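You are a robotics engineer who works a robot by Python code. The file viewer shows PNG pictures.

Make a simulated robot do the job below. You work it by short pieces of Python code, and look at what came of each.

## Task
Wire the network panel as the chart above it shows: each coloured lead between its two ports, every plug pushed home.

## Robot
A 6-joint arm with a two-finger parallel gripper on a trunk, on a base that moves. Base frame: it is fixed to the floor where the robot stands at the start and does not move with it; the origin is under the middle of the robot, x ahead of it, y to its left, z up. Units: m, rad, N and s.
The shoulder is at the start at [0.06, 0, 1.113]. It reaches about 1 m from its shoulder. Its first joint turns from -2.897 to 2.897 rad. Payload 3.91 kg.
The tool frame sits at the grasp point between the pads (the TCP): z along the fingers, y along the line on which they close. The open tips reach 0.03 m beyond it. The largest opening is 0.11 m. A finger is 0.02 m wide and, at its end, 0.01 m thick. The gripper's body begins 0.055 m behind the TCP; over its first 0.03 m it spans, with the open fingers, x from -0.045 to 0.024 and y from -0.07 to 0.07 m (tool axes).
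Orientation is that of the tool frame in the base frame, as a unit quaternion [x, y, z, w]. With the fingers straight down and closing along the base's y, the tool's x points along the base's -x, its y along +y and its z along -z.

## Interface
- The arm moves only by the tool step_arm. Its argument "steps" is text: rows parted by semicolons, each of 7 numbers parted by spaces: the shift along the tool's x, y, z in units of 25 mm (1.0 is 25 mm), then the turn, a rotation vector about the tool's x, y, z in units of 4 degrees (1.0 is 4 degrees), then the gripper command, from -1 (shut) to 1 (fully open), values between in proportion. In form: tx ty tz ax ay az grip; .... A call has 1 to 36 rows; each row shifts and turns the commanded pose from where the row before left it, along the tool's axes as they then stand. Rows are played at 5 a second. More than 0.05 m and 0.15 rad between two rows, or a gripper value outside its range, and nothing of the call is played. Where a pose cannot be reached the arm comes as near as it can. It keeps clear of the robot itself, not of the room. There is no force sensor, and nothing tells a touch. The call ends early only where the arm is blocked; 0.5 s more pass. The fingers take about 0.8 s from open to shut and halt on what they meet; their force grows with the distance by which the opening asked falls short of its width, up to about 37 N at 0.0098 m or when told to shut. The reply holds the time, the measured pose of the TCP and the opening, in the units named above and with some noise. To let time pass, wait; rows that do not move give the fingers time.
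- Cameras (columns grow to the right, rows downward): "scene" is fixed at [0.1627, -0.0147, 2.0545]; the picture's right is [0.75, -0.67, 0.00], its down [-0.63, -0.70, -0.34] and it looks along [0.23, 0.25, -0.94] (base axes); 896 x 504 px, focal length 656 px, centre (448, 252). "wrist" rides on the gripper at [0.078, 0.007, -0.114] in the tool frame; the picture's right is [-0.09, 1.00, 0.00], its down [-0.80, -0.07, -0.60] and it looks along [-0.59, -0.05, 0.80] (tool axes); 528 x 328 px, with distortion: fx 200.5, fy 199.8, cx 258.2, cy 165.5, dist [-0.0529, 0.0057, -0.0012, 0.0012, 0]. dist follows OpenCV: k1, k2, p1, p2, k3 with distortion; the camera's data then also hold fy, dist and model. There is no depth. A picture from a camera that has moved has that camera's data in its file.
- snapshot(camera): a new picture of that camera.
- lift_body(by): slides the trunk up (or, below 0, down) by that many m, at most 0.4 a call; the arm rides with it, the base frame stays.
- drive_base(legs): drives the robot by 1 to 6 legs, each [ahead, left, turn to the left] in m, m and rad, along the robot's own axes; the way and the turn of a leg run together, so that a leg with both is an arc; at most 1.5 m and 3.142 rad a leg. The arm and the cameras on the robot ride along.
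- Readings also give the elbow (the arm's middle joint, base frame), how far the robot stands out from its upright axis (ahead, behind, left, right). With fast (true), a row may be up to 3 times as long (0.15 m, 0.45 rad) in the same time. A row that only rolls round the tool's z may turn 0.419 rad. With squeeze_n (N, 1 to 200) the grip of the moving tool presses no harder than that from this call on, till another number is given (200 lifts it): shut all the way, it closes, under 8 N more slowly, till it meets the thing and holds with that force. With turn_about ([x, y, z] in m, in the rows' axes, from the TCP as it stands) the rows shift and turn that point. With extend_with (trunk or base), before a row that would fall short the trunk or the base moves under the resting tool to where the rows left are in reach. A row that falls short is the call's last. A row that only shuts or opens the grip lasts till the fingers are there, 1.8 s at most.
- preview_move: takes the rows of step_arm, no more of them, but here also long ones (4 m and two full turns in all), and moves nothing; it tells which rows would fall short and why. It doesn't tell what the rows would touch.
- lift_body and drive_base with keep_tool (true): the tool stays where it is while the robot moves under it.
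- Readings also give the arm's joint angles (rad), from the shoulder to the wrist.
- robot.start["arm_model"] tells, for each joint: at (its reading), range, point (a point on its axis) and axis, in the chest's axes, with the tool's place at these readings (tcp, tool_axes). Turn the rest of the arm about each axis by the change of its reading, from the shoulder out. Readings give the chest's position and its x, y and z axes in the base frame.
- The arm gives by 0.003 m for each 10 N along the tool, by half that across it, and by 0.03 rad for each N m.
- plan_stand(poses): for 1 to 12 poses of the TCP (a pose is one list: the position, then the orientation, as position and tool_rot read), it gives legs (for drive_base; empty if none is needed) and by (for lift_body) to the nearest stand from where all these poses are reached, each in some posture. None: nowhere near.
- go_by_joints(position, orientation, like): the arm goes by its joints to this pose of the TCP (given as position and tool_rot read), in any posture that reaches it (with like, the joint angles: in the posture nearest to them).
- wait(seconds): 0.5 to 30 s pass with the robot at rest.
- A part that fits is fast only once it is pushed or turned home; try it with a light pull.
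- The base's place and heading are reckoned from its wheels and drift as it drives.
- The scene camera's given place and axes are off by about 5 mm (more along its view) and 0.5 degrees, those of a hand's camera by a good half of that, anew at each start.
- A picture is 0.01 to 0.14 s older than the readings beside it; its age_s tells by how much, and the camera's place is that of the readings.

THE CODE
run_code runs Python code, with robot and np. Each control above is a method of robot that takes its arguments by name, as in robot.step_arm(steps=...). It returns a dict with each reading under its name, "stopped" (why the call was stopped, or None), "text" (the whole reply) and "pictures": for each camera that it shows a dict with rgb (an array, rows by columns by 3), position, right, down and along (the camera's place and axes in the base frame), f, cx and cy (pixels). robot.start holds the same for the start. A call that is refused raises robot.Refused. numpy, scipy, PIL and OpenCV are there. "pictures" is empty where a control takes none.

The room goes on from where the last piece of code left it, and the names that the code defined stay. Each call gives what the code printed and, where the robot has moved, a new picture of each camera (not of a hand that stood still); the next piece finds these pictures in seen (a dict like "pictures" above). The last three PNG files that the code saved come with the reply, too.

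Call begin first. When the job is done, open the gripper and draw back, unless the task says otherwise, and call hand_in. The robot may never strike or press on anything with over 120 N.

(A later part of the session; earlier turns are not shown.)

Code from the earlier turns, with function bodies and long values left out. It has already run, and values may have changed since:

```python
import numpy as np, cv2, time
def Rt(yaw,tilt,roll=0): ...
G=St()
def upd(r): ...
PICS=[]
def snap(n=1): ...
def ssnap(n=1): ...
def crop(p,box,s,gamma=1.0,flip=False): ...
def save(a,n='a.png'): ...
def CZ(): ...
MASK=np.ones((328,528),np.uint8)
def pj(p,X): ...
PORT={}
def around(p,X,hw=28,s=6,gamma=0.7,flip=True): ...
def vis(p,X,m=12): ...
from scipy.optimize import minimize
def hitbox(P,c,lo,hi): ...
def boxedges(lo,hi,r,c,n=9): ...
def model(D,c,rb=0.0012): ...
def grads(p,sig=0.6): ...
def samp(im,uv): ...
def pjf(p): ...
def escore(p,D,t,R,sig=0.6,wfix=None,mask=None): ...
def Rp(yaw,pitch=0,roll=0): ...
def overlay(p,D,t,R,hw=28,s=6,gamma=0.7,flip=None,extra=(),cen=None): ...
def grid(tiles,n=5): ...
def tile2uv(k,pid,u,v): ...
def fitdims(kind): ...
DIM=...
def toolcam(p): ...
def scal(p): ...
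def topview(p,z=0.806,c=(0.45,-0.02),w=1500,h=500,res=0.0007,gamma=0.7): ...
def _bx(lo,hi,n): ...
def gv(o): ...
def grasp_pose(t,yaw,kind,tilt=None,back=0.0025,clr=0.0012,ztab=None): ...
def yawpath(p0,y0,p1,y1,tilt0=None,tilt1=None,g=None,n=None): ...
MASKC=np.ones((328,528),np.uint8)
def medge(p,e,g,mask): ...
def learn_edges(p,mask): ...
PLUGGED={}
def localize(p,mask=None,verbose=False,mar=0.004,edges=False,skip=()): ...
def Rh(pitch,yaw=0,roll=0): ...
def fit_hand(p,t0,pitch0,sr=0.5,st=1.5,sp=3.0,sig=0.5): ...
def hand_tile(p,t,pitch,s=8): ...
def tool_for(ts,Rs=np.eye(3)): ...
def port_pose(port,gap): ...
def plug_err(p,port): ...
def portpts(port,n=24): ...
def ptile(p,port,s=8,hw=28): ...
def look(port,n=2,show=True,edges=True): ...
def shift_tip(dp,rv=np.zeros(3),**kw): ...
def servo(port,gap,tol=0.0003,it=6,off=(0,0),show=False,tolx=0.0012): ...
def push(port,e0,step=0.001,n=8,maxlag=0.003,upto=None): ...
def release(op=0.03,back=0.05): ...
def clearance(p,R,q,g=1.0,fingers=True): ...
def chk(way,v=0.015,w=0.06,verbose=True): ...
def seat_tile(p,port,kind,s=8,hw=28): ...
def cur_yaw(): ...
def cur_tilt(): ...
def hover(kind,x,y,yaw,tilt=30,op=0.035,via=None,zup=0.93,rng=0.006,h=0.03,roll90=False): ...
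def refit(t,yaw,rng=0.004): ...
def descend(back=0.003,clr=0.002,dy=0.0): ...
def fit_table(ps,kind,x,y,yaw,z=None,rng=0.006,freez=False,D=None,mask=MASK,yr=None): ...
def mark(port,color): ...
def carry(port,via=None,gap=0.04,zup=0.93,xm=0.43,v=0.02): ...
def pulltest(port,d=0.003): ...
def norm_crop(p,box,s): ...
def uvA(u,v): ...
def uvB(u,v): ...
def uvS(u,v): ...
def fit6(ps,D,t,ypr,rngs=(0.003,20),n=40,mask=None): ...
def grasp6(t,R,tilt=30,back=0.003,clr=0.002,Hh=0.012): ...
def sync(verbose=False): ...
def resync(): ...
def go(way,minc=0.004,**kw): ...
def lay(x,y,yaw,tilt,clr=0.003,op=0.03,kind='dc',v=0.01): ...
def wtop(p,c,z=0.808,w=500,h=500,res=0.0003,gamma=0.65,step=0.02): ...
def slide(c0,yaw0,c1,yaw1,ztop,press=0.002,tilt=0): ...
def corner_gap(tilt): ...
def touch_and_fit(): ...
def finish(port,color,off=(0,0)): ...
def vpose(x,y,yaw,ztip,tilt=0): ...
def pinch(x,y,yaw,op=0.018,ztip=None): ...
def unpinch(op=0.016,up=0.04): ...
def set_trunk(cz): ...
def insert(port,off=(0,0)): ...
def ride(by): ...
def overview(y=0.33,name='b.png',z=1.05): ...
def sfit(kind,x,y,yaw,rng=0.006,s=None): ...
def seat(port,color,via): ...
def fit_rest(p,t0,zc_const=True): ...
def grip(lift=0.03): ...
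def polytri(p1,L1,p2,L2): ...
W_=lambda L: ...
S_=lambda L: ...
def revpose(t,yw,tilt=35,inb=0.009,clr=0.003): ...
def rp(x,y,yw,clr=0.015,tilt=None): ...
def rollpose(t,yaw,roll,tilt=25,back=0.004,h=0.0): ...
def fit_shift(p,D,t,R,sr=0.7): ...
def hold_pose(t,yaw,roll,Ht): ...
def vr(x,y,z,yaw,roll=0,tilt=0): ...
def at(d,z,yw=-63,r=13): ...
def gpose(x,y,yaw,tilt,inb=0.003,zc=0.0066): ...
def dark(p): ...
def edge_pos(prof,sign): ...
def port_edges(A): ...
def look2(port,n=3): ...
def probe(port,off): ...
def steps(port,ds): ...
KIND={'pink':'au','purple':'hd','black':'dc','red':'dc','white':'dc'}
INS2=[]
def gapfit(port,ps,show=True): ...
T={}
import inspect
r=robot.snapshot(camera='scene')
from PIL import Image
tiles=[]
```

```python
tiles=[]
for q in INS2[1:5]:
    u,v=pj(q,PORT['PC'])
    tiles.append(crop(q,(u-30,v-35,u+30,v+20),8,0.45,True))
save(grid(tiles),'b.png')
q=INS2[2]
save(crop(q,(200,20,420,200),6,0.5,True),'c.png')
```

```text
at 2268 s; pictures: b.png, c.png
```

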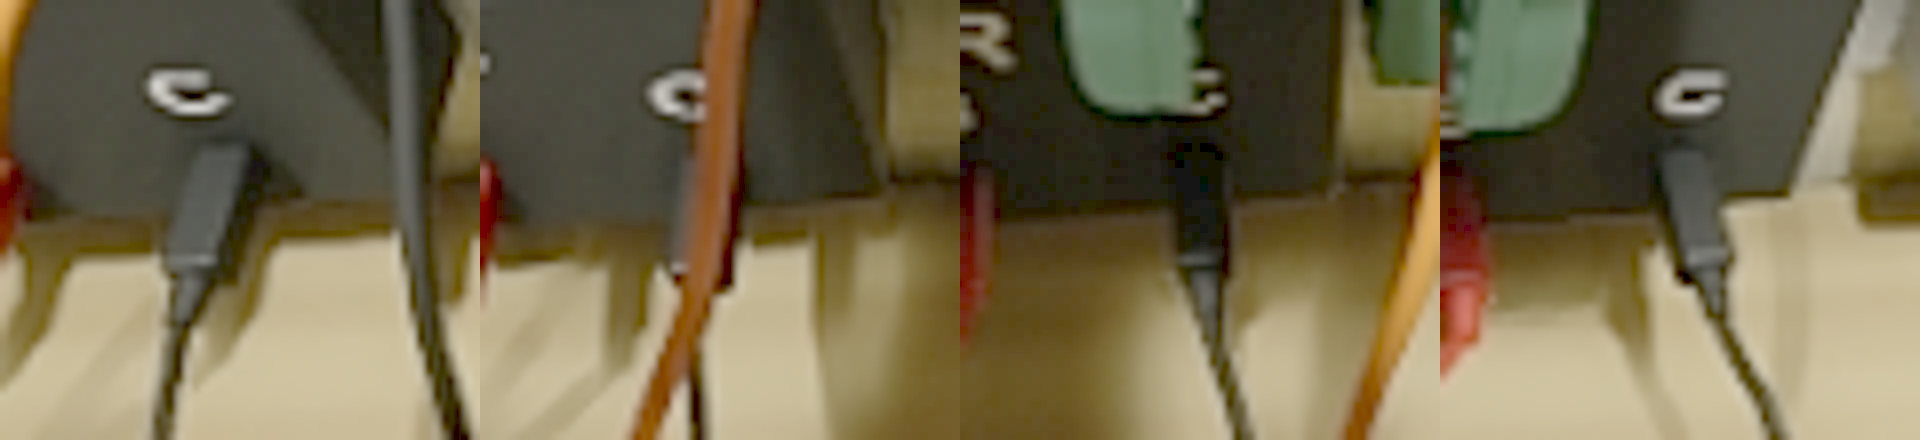

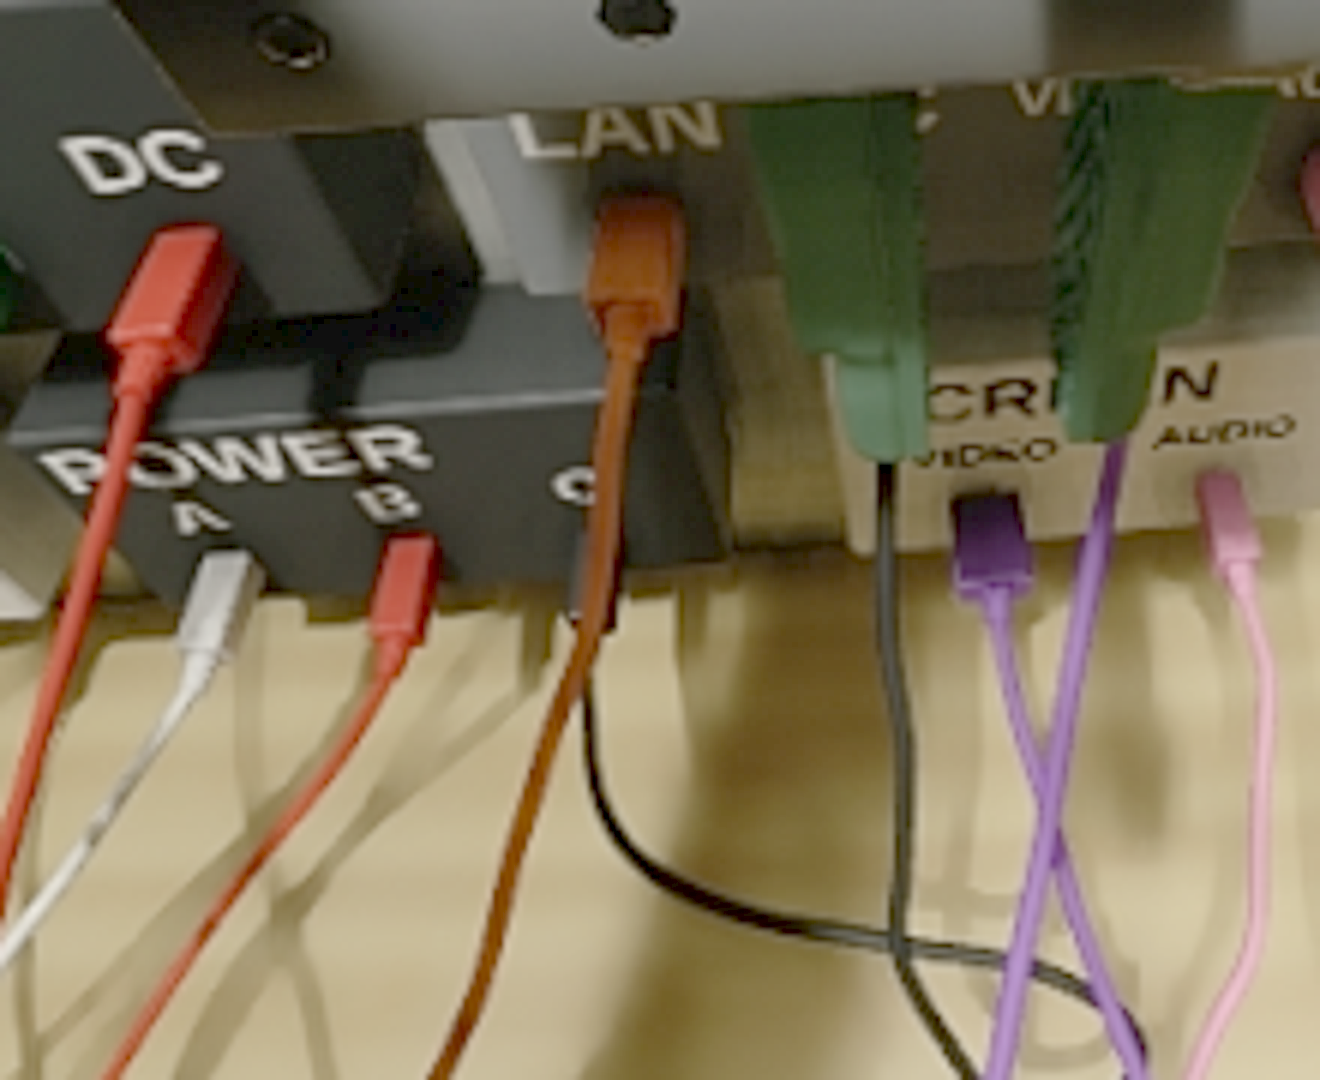

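```python
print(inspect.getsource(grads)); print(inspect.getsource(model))
print(PLUGGED)
for q in PICS:
    if 'tp' in q:
        d=np.linalg.norm(q['position']-PORT['PC'])
        u,v=pj(q,PORT['PC'])
        if d<0.26 and 10<u<518 and 10<v<200: print(q['id'],np.round(q['tp'],4),round(q['open'],4),round(d,3),np.round([u,v]),q.get('nloc'),q.get('nedge'))
print(len(PICS))
```

```text
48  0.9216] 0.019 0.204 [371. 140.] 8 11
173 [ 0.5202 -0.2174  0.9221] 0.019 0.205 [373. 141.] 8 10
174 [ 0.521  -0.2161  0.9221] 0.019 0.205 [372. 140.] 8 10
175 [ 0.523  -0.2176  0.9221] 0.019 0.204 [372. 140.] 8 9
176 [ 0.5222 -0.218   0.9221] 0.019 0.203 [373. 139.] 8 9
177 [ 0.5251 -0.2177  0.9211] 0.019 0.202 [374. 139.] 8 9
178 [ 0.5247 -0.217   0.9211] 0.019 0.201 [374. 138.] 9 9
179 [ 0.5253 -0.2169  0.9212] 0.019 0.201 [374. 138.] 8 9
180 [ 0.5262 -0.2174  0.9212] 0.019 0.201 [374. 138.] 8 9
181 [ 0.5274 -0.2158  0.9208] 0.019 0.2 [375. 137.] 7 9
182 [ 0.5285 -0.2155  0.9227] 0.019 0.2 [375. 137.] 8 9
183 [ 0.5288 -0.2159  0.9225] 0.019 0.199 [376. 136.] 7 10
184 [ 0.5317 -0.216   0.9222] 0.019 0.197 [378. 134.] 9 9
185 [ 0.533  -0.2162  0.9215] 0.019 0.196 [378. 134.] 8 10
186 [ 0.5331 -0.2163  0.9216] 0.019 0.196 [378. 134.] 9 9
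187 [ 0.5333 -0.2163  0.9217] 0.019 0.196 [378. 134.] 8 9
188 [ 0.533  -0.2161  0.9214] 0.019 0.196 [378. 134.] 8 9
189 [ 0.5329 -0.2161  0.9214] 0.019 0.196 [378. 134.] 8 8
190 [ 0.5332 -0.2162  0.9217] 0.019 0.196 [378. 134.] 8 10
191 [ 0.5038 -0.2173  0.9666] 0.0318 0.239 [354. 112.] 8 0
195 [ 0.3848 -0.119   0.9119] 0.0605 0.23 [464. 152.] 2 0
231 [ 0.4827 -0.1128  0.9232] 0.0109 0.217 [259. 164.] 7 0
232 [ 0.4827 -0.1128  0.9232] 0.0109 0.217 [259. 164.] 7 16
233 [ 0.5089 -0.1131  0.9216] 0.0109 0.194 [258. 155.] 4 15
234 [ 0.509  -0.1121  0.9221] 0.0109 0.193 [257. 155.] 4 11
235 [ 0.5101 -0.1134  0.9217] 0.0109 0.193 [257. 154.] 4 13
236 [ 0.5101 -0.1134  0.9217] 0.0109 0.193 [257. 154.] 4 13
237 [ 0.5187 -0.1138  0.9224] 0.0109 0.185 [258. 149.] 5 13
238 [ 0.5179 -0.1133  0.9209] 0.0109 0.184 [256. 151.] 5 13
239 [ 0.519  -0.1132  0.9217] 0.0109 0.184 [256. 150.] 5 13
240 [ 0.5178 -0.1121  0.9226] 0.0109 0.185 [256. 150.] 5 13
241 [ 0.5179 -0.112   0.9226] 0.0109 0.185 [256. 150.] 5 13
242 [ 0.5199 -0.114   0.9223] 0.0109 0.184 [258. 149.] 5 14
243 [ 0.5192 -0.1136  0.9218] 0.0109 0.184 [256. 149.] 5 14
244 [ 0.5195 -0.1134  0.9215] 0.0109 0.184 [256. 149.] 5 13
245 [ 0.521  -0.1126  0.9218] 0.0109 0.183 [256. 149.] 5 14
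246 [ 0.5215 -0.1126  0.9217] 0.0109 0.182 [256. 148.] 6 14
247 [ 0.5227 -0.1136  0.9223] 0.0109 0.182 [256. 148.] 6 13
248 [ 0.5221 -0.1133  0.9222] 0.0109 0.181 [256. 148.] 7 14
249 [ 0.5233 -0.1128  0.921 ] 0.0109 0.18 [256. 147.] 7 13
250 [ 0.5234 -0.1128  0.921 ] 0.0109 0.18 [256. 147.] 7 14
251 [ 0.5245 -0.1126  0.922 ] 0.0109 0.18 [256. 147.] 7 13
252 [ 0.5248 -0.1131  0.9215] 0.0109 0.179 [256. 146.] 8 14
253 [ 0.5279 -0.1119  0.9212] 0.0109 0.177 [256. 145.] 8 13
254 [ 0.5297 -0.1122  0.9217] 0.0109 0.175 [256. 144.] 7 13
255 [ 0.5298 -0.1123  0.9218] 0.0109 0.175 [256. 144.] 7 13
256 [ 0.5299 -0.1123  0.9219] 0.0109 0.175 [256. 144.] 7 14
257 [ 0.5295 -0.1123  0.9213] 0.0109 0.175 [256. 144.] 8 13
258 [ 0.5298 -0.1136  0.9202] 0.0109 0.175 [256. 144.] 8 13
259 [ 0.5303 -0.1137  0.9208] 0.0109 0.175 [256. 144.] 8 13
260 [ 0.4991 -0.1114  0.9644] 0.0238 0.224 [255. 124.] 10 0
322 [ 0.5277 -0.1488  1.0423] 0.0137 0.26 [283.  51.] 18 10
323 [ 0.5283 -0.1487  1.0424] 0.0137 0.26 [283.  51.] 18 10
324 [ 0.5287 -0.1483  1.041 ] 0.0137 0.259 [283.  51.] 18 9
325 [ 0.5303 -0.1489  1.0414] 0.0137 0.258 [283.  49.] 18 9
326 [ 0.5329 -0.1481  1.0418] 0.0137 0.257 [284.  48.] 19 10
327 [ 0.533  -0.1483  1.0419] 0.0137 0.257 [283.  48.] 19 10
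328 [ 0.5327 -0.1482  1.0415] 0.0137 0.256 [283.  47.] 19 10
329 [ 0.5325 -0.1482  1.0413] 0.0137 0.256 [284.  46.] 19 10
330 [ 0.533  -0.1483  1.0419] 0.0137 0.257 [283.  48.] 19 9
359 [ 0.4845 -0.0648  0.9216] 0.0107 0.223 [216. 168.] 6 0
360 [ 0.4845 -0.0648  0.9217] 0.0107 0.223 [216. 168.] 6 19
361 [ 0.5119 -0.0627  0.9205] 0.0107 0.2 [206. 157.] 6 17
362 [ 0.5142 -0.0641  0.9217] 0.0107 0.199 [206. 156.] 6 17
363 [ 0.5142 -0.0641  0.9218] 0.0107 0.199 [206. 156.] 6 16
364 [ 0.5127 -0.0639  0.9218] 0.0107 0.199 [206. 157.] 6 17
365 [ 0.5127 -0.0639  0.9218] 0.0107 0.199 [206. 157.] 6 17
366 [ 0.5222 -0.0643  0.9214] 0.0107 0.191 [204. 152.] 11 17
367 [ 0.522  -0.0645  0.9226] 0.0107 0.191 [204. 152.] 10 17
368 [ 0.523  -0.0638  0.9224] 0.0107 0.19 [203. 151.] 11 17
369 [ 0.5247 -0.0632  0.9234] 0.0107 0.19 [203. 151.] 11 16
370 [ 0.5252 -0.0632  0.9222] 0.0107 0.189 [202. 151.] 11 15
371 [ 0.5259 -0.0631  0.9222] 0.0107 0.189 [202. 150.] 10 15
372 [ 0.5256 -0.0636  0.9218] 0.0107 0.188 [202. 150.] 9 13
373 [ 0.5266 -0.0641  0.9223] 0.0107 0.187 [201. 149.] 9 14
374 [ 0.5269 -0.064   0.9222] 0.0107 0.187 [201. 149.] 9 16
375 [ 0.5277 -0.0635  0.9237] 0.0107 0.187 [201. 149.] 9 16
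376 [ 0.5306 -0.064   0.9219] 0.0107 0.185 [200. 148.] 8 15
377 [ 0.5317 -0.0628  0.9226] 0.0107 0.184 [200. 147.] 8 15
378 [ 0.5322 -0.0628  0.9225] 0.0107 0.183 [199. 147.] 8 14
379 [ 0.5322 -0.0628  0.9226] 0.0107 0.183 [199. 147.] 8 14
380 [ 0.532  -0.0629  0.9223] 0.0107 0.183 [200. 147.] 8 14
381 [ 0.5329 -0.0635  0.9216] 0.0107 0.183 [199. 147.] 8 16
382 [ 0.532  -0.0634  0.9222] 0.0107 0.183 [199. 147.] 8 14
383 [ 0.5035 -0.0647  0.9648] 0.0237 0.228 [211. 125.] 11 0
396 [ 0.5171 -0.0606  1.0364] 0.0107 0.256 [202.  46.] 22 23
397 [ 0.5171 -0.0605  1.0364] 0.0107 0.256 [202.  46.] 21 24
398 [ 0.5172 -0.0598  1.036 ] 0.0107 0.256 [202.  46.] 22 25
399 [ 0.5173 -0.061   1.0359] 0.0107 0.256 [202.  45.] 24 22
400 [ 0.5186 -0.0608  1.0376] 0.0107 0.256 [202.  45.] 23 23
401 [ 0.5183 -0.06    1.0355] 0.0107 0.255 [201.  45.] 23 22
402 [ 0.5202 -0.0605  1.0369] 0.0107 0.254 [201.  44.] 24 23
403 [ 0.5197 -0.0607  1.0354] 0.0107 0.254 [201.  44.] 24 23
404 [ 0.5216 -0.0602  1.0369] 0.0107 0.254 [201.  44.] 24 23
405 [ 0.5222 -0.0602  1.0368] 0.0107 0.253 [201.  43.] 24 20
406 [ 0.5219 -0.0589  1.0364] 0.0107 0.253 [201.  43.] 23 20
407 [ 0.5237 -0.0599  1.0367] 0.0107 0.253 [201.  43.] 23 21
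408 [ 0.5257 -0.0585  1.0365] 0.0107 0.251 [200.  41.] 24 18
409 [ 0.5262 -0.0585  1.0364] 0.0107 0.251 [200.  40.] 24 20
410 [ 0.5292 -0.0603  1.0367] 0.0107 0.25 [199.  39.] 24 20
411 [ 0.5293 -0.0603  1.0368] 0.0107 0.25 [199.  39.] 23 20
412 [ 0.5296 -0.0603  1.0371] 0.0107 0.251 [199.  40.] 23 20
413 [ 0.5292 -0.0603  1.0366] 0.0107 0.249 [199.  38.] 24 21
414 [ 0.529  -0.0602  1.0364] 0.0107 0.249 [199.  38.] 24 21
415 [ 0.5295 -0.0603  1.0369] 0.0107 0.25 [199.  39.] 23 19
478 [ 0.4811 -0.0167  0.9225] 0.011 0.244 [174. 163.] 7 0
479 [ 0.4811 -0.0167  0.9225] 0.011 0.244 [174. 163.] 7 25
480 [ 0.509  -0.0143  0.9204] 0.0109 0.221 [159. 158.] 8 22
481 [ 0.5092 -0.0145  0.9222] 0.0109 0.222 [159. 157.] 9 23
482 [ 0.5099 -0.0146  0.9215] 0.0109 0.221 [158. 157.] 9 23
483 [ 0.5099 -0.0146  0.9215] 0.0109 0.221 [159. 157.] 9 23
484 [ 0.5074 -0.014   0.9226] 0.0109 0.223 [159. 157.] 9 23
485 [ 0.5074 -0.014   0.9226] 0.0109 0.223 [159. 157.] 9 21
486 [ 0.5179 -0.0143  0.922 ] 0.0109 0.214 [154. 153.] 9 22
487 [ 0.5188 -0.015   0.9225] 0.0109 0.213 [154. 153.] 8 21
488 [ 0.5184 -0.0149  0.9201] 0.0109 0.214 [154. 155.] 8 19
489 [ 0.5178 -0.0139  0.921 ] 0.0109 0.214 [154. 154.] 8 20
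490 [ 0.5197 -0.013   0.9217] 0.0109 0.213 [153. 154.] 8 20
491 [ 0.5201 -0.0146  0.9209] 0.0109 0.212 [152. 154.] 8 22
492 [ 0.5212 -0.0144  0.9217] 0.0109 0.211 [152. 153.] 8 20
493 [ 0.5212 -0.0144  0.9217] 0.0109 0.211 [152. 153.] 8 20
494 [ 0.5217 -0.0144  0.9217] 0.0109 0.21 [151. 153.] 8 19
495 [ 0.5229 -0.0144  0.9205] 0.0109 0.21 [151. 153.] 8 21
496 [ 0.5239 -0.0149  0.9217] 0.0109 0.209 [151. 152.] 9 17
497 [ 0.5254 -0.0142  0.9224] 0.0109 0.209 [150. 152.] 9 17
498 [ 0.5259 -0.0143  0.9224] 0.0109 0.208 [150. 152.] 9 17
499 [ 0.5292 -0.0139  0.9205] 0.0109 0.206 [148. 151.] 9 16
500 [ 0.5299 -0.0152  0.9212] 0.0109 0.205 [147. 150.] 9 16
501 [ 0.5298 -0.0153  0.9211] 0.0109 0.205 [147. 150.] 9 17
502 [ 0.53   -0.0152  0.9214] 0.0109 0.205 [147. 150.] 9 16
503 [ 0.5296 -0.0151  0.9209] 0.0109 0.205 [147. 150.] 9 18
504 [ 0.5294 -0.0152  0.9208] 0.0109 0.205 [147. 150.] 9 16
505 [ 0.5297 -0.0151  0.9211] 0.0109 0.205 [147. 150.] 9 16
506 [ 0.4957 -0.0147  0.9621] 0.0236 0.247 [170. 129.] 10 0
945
at 2268 s; pictures: none, as the robot has not moved
```

```python
def gapfit2(port,ps):
    col=PLUGGED[port];D=list(DIM[KIND.get(col,'rj')]);D[3]=1e-5
    def sc(v,qs=ps): return -np.mean([escore(q,D,PORT[port]+np.array(v)*1e-3,np.eye(3),0.6) for q in qs])
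    gx=np.arange(-6,2.1,0.25);v0=[gx[np.argmin([sc([g,0,0]) for g in gx])],0,0]
    r=minimize(lambda v:sc(v)+0.004*(v[1]**2+v[2]**2),v0,method='Nelder-Mead',options=dict(initial_simplex=np.r_[[v0],v0+0.5*np.eye(3)],xatol=0.03,fatol=1e-5))
    print(port,[q['id'] for q in ps][:3],'gap %.2f dy %.2f dz %.2f sc %.3f'%(-r.x[0],r.x[1],r.x[2],-r.fun))
    return overlay(ps[0],D,PORT[port],np.eye(3),24,9,0.5)
T=[]
for ids in ([260],[322,326,330],[396,405,415],[478,479],[490,500,505],[506]):
    T.append(gapfit2('PC',[PICS[i] for i in ids]))
for ids in ([383],[506]):
    T.append(gapfit2('PB',[PICS[i] for i in ids]))
T.append(gapfit2('PA',[PICS[506]]))
save(grid(T,3),'a.png')
```

```text
PC [260] gap 2.17 dy 0.11 dz -0.11 sc 0.135
PC [322, 326, 330] gap 0.11 dy -0.39 dz -0.10 sc 0.157
PC [396, 405, 415] gap 1.09 dy 0.42 dz -0.25 sc 0.146
PC [478, 479] gap 1.74 dy 0.22 dz -0.23 sc 0.161
PC [490, 500, 505] gap 1.03 dy 0.02 dz -0.15 sc 0.165
PC [506] gap 0.89 dy 0.26 dz -0.24 sc 0.168
PB [383] gap 1.51 dy 0.33 dz 0.04 sc 0.215
PB [506] gap -0.90 dy -0.06 dz -0.03 sc 0.253
PA [506] gap 0.57 dy 0.38 dz 0.22 sc 0.375
at 2268 s; pictures: a.png
```

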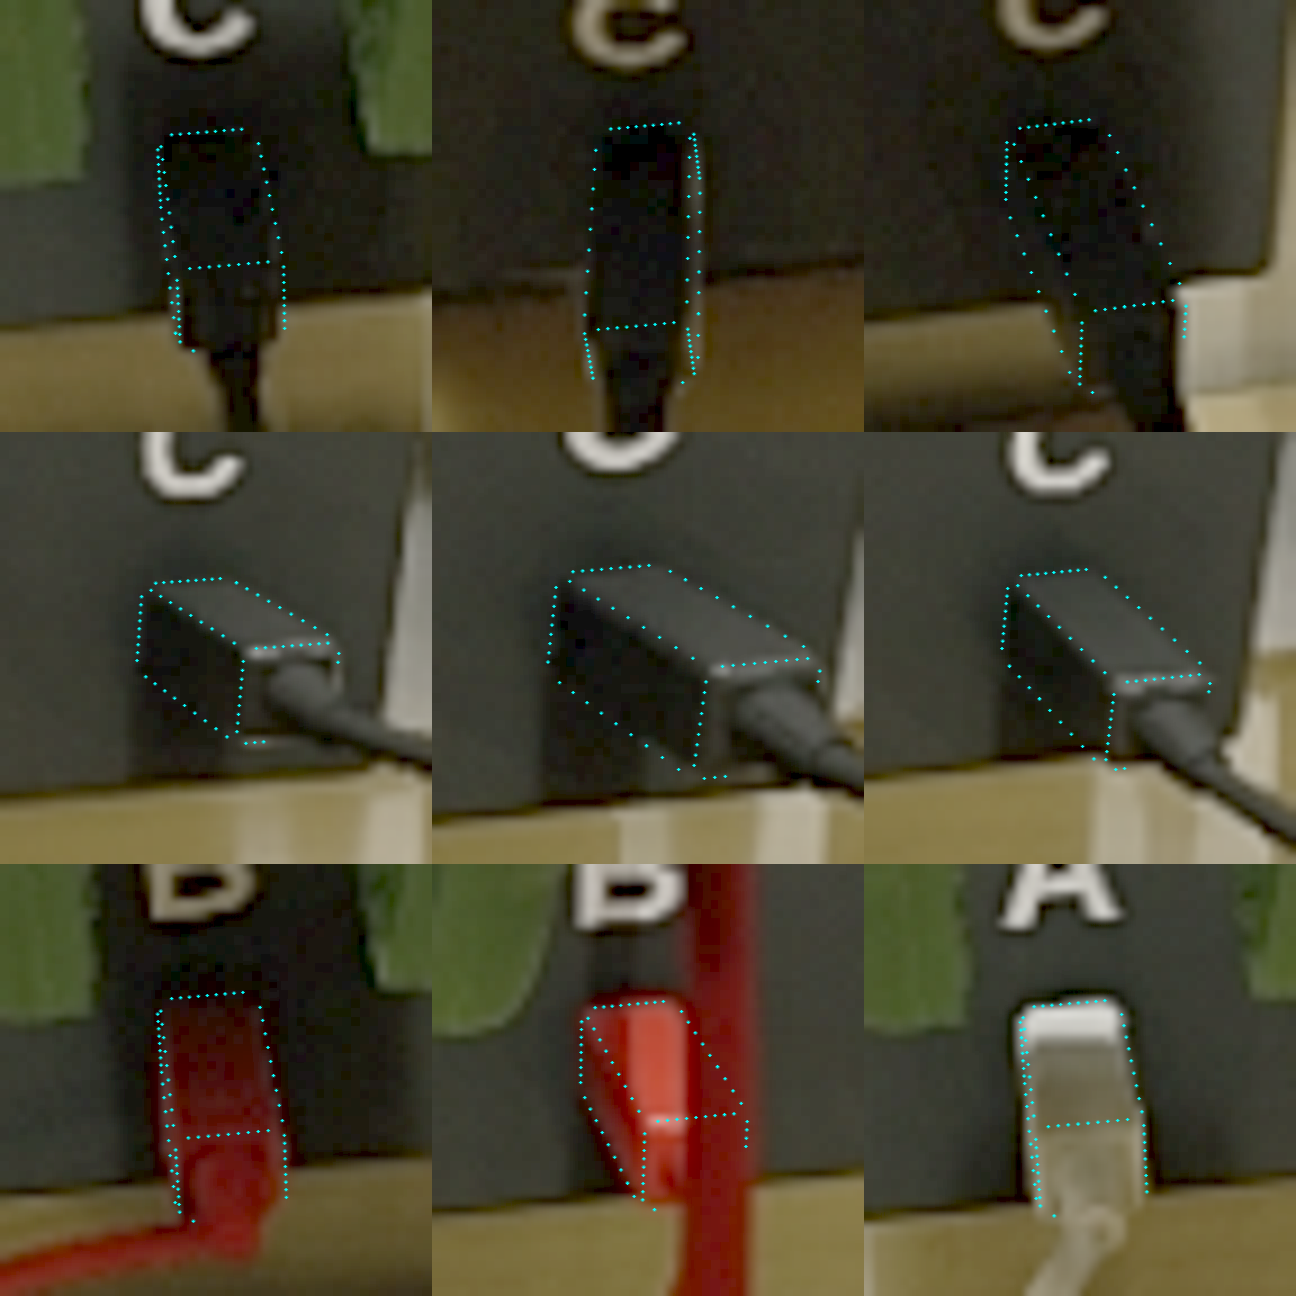

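```python
def hl(q,port):
    g=cv2.resize((q['rgb'].astype(np.float32)/255).min(2),None,fx=6,fy=6,interpolation=cv2.INTER_CUBIC)
    xs=np.arange(-5,5.01,0.1);o=[]
    for dx in xs:
        X=PORT[port]+np.array([[-0.0257-dx*1e-3,y,0.0057] for y in np.linspace(-0.003,0.003,9)])
        uv=(pj(q,X)+0.5)*6-0.5
        o.append(cv2.remap(g,uv[:,0].astype(np.float32)[None],uv[:,1].astype(np.float32)[None],cv2.INTER_LINEAR).mean())
    o=np.array(o);return xs[o.argmax()],o.max()-np.median(o)
for q in [PICS[i] for i in (478,490,500,505,506)]+INS2:
    print(q['id'],np.round(q['tp'],3),' '.join('%s %5.1f (%.2f)'%((k,)+hl(q,k)) for k in ('PC','PB','PA')))
D=list(DIM['dc']);D[3]=1e-5
save(grid([overlay(INS2[i],D,PORT[k],np.eye(3),16,12,0.5) for k in ('PC','PB') for i in (0,1,4,5,6)],5),'a.png')
```

```text
478 [ 0.481 -0.017  0.922] PC   0.5 (0.06) PB   1.3 (0.04) PA  -1.8 (0.02)
490 [ 0.52  -0.013  0.922] PC   0.7 (0.06) PB  -5.0 (0.05) PA   5.0 (0.00)
500 [ 0.53  -0.015  0.921] PC   0.5 (0.06) PB   5.0 (0.00) PA   3.6 (0.05)
505 [ 0.53  -0.015  0.921] PC   0.5 (0.07) PB   5.0 (0.00) PA   3.7 (0.06)
506 [ 0.496 -0.015  0.962] PC   0.4 (0.11) PB   0.1 (0.03) PA   2.9 (0.05)
937 [ 0.475 -0.373  1.085] PC  -0.1 (0.07) PB   5.0 (0.13) PA  -0.1 (0.03)
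938 [ 0.474 -0.301  1.084] PC   5.0 (0.08) PB   4.8 (0.12) PA  -0.0 (0.05)
939 [ 0.476 -0.21   1.084] PC   0.4 (0.04) PB  -0.4 (0.06) PA   0.1 (0.04)
940 [ 0.474 -0.12   1.084] PC   0.3 (0.04) PB  -1.2 (0.00) PA   5.0 (0.13)
941 [ 0.475 -0.037  1.083] PC  -0.2 (0.08) PB   5.0 (0.04) PA   5.0 (0.23)
942 [0.477 0.06  1.084] PC   5.0 (0.13) PB  -0.4 (0.07) PA  -0.3 (0.08)
943 [0.475 0.152 1.085] PC   5.0 (0.06) PB   5.0 (0.15) PA   0.2 (0.07)
944 [0.476 0.242 1.084] PC   5.0 (0.19) PB   5.0 (0.14) PA   0.3 (0.10)
at 2268 s; pictures: a.png
```

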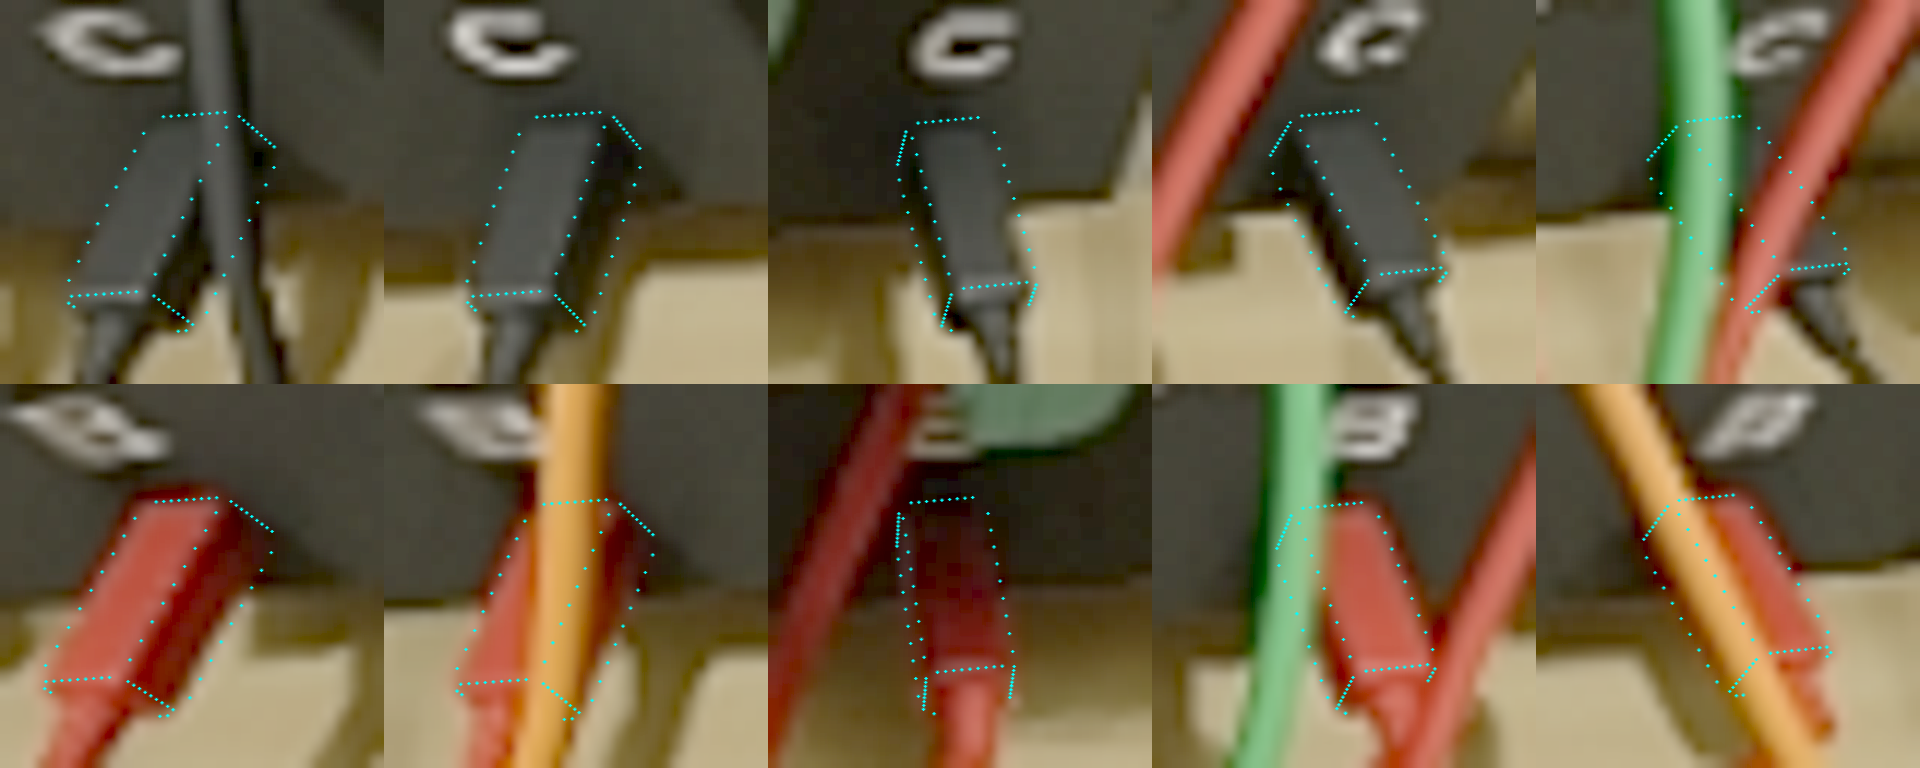

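```python
print(np.round(G.p,3),CZ(),np.round(G.q,2))
for w in ([(np.array([0.44,0.26,1.13]),Rt(0,12)),(np.array([0.36,0.36,1.16]),Rt(0,15),1.0)],
          [(np.array([0.44,0.26,1.13]),Rt(0,12)),(np.array([0.30,0.40,1.16]),Rt(0,15),1.0)],
          [(np.array([0.44,0.26,1.13]),Rt(0,12)),(np.array([0.42,0.33,1.13]),Rt(0,15),1.0)]):
    chk(w)
```

```text
[0.476 0.242 1.084] 0.8791 [-1.38  0.39  0.    1.08 -0.09  1.57  0.74]
clear 0.057 plug LINE 15 sv 0.130 qmin [-1.77  0.33  0.    0.93 -0.24  1.58  0.75] qmax [-1.4   0.38  0.    1.08 -0.11  1.72  1.08] 
clear 0.057 plug LINE 15 sv 0.129 qmin [-1.92  0.33  0.    0.91 -0.25  1.58  0.75] qmax [-1.4   0.4   0.    1.08 -0.11  1.75  1.22] 
clear 0.057 plug LINE 15 sv 0.132 qmin [-1.63  0.33  0.    0.98 -0.22  1.58  0.75] qmax [-1.4   0.4   0.    1.08 -0.11  1.62  0.96] 
at 2268 s; pictures: none, as the robot has not moved
```

```python
go([(np.array([0.44,0.26,1.13]),Rt(0,12)),(np.array([0.36,0.36,1.16]),Rt(0,15),1.0)])
upd(robot.wait(seconds=5))
print(np.round(G.p,3),G.open)
s=ssnap(4)
save(crop(s,(230,10,700,400),3.5,0.75),'a.png')
```

```text
at [0.3611 0.3611 1.1592] err [ 1.11  1.11 -0.8 ] [-0.19  0.07 -0.26] open 0.11
[0.361 0.361 1.159] 0.11
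at 2275 s; pictures: scene, wrist, a.png
```

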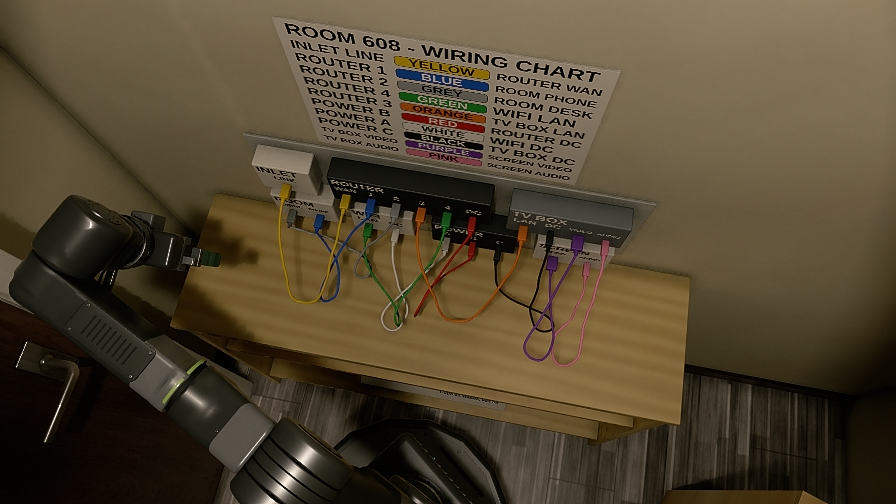

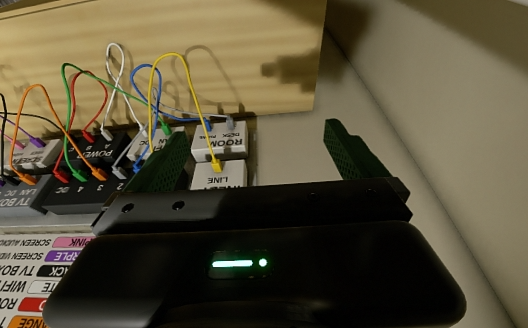

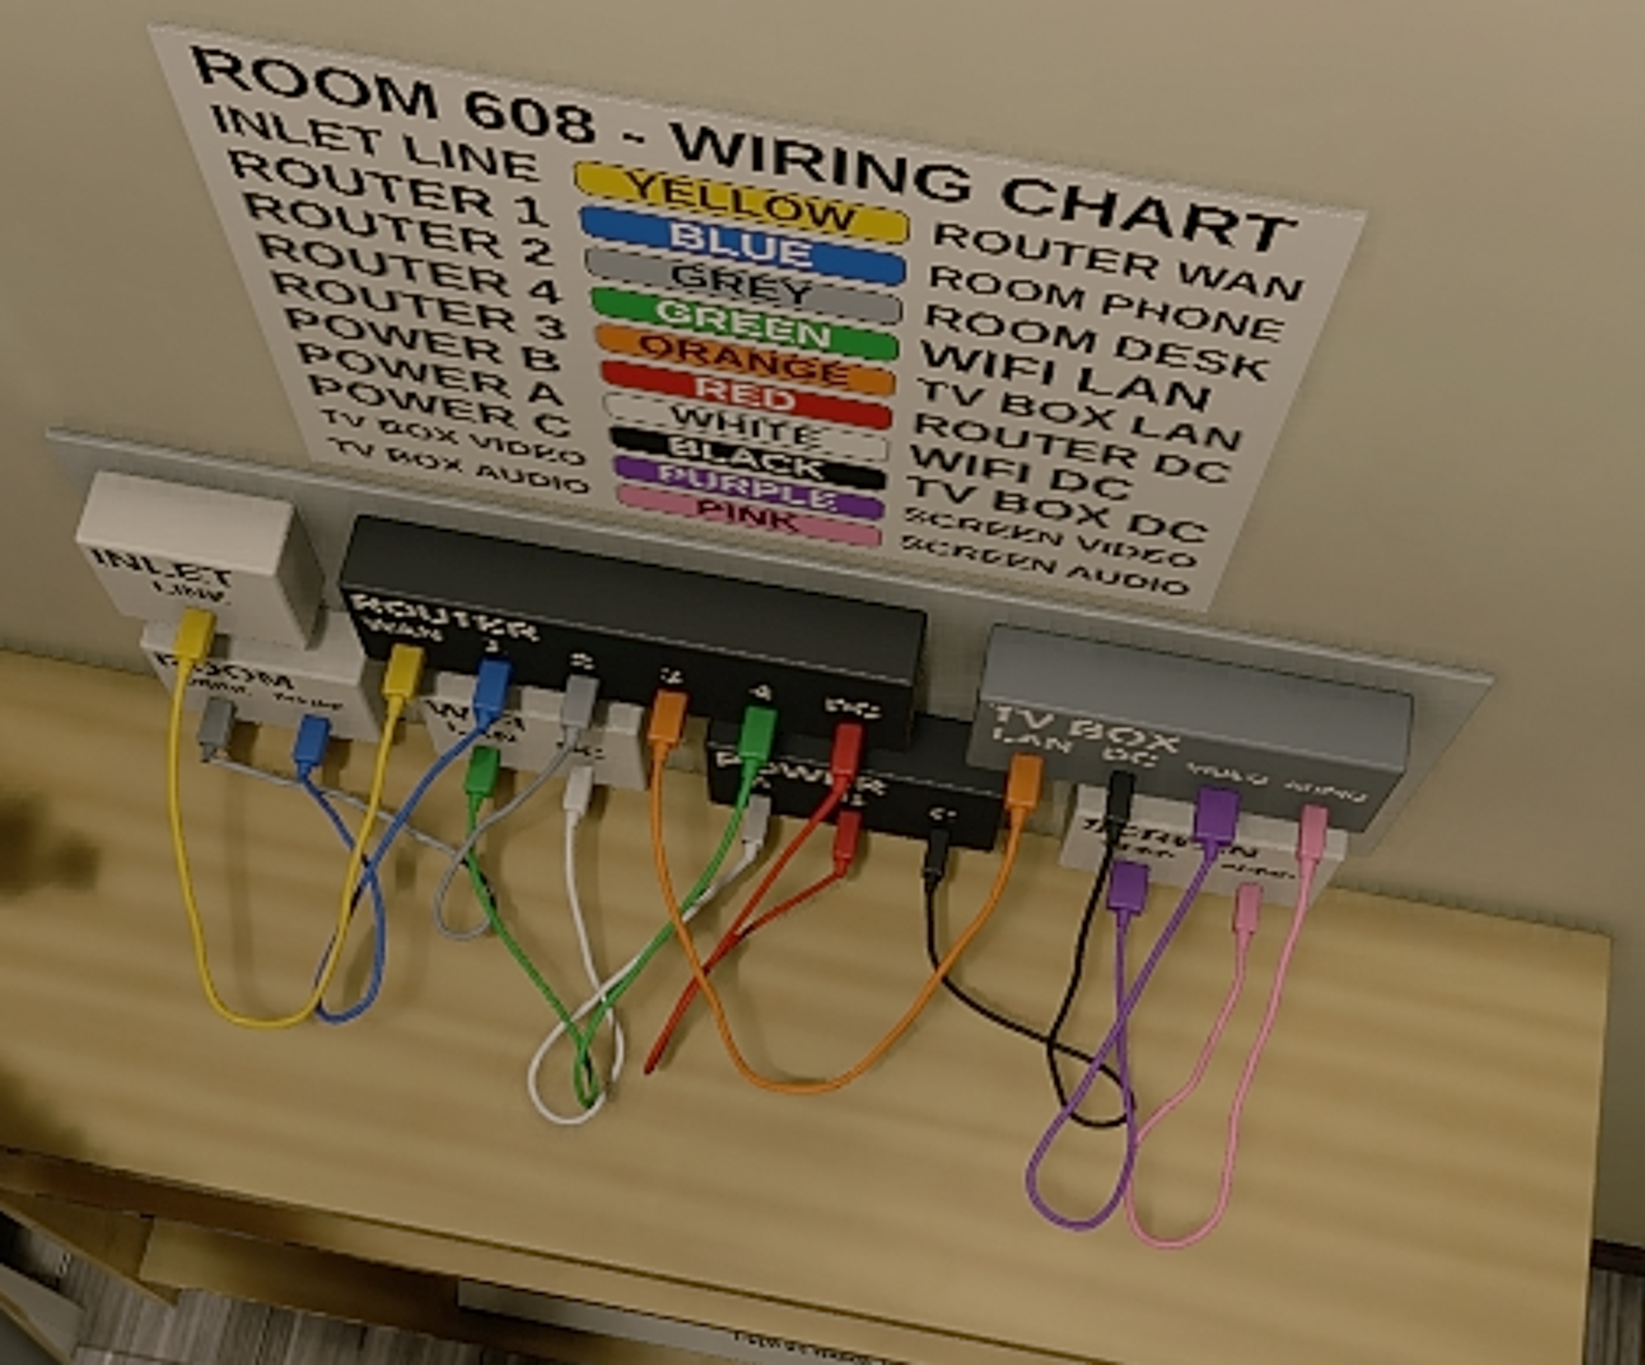

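Request:
hand_in()

```text
Handed in.
```

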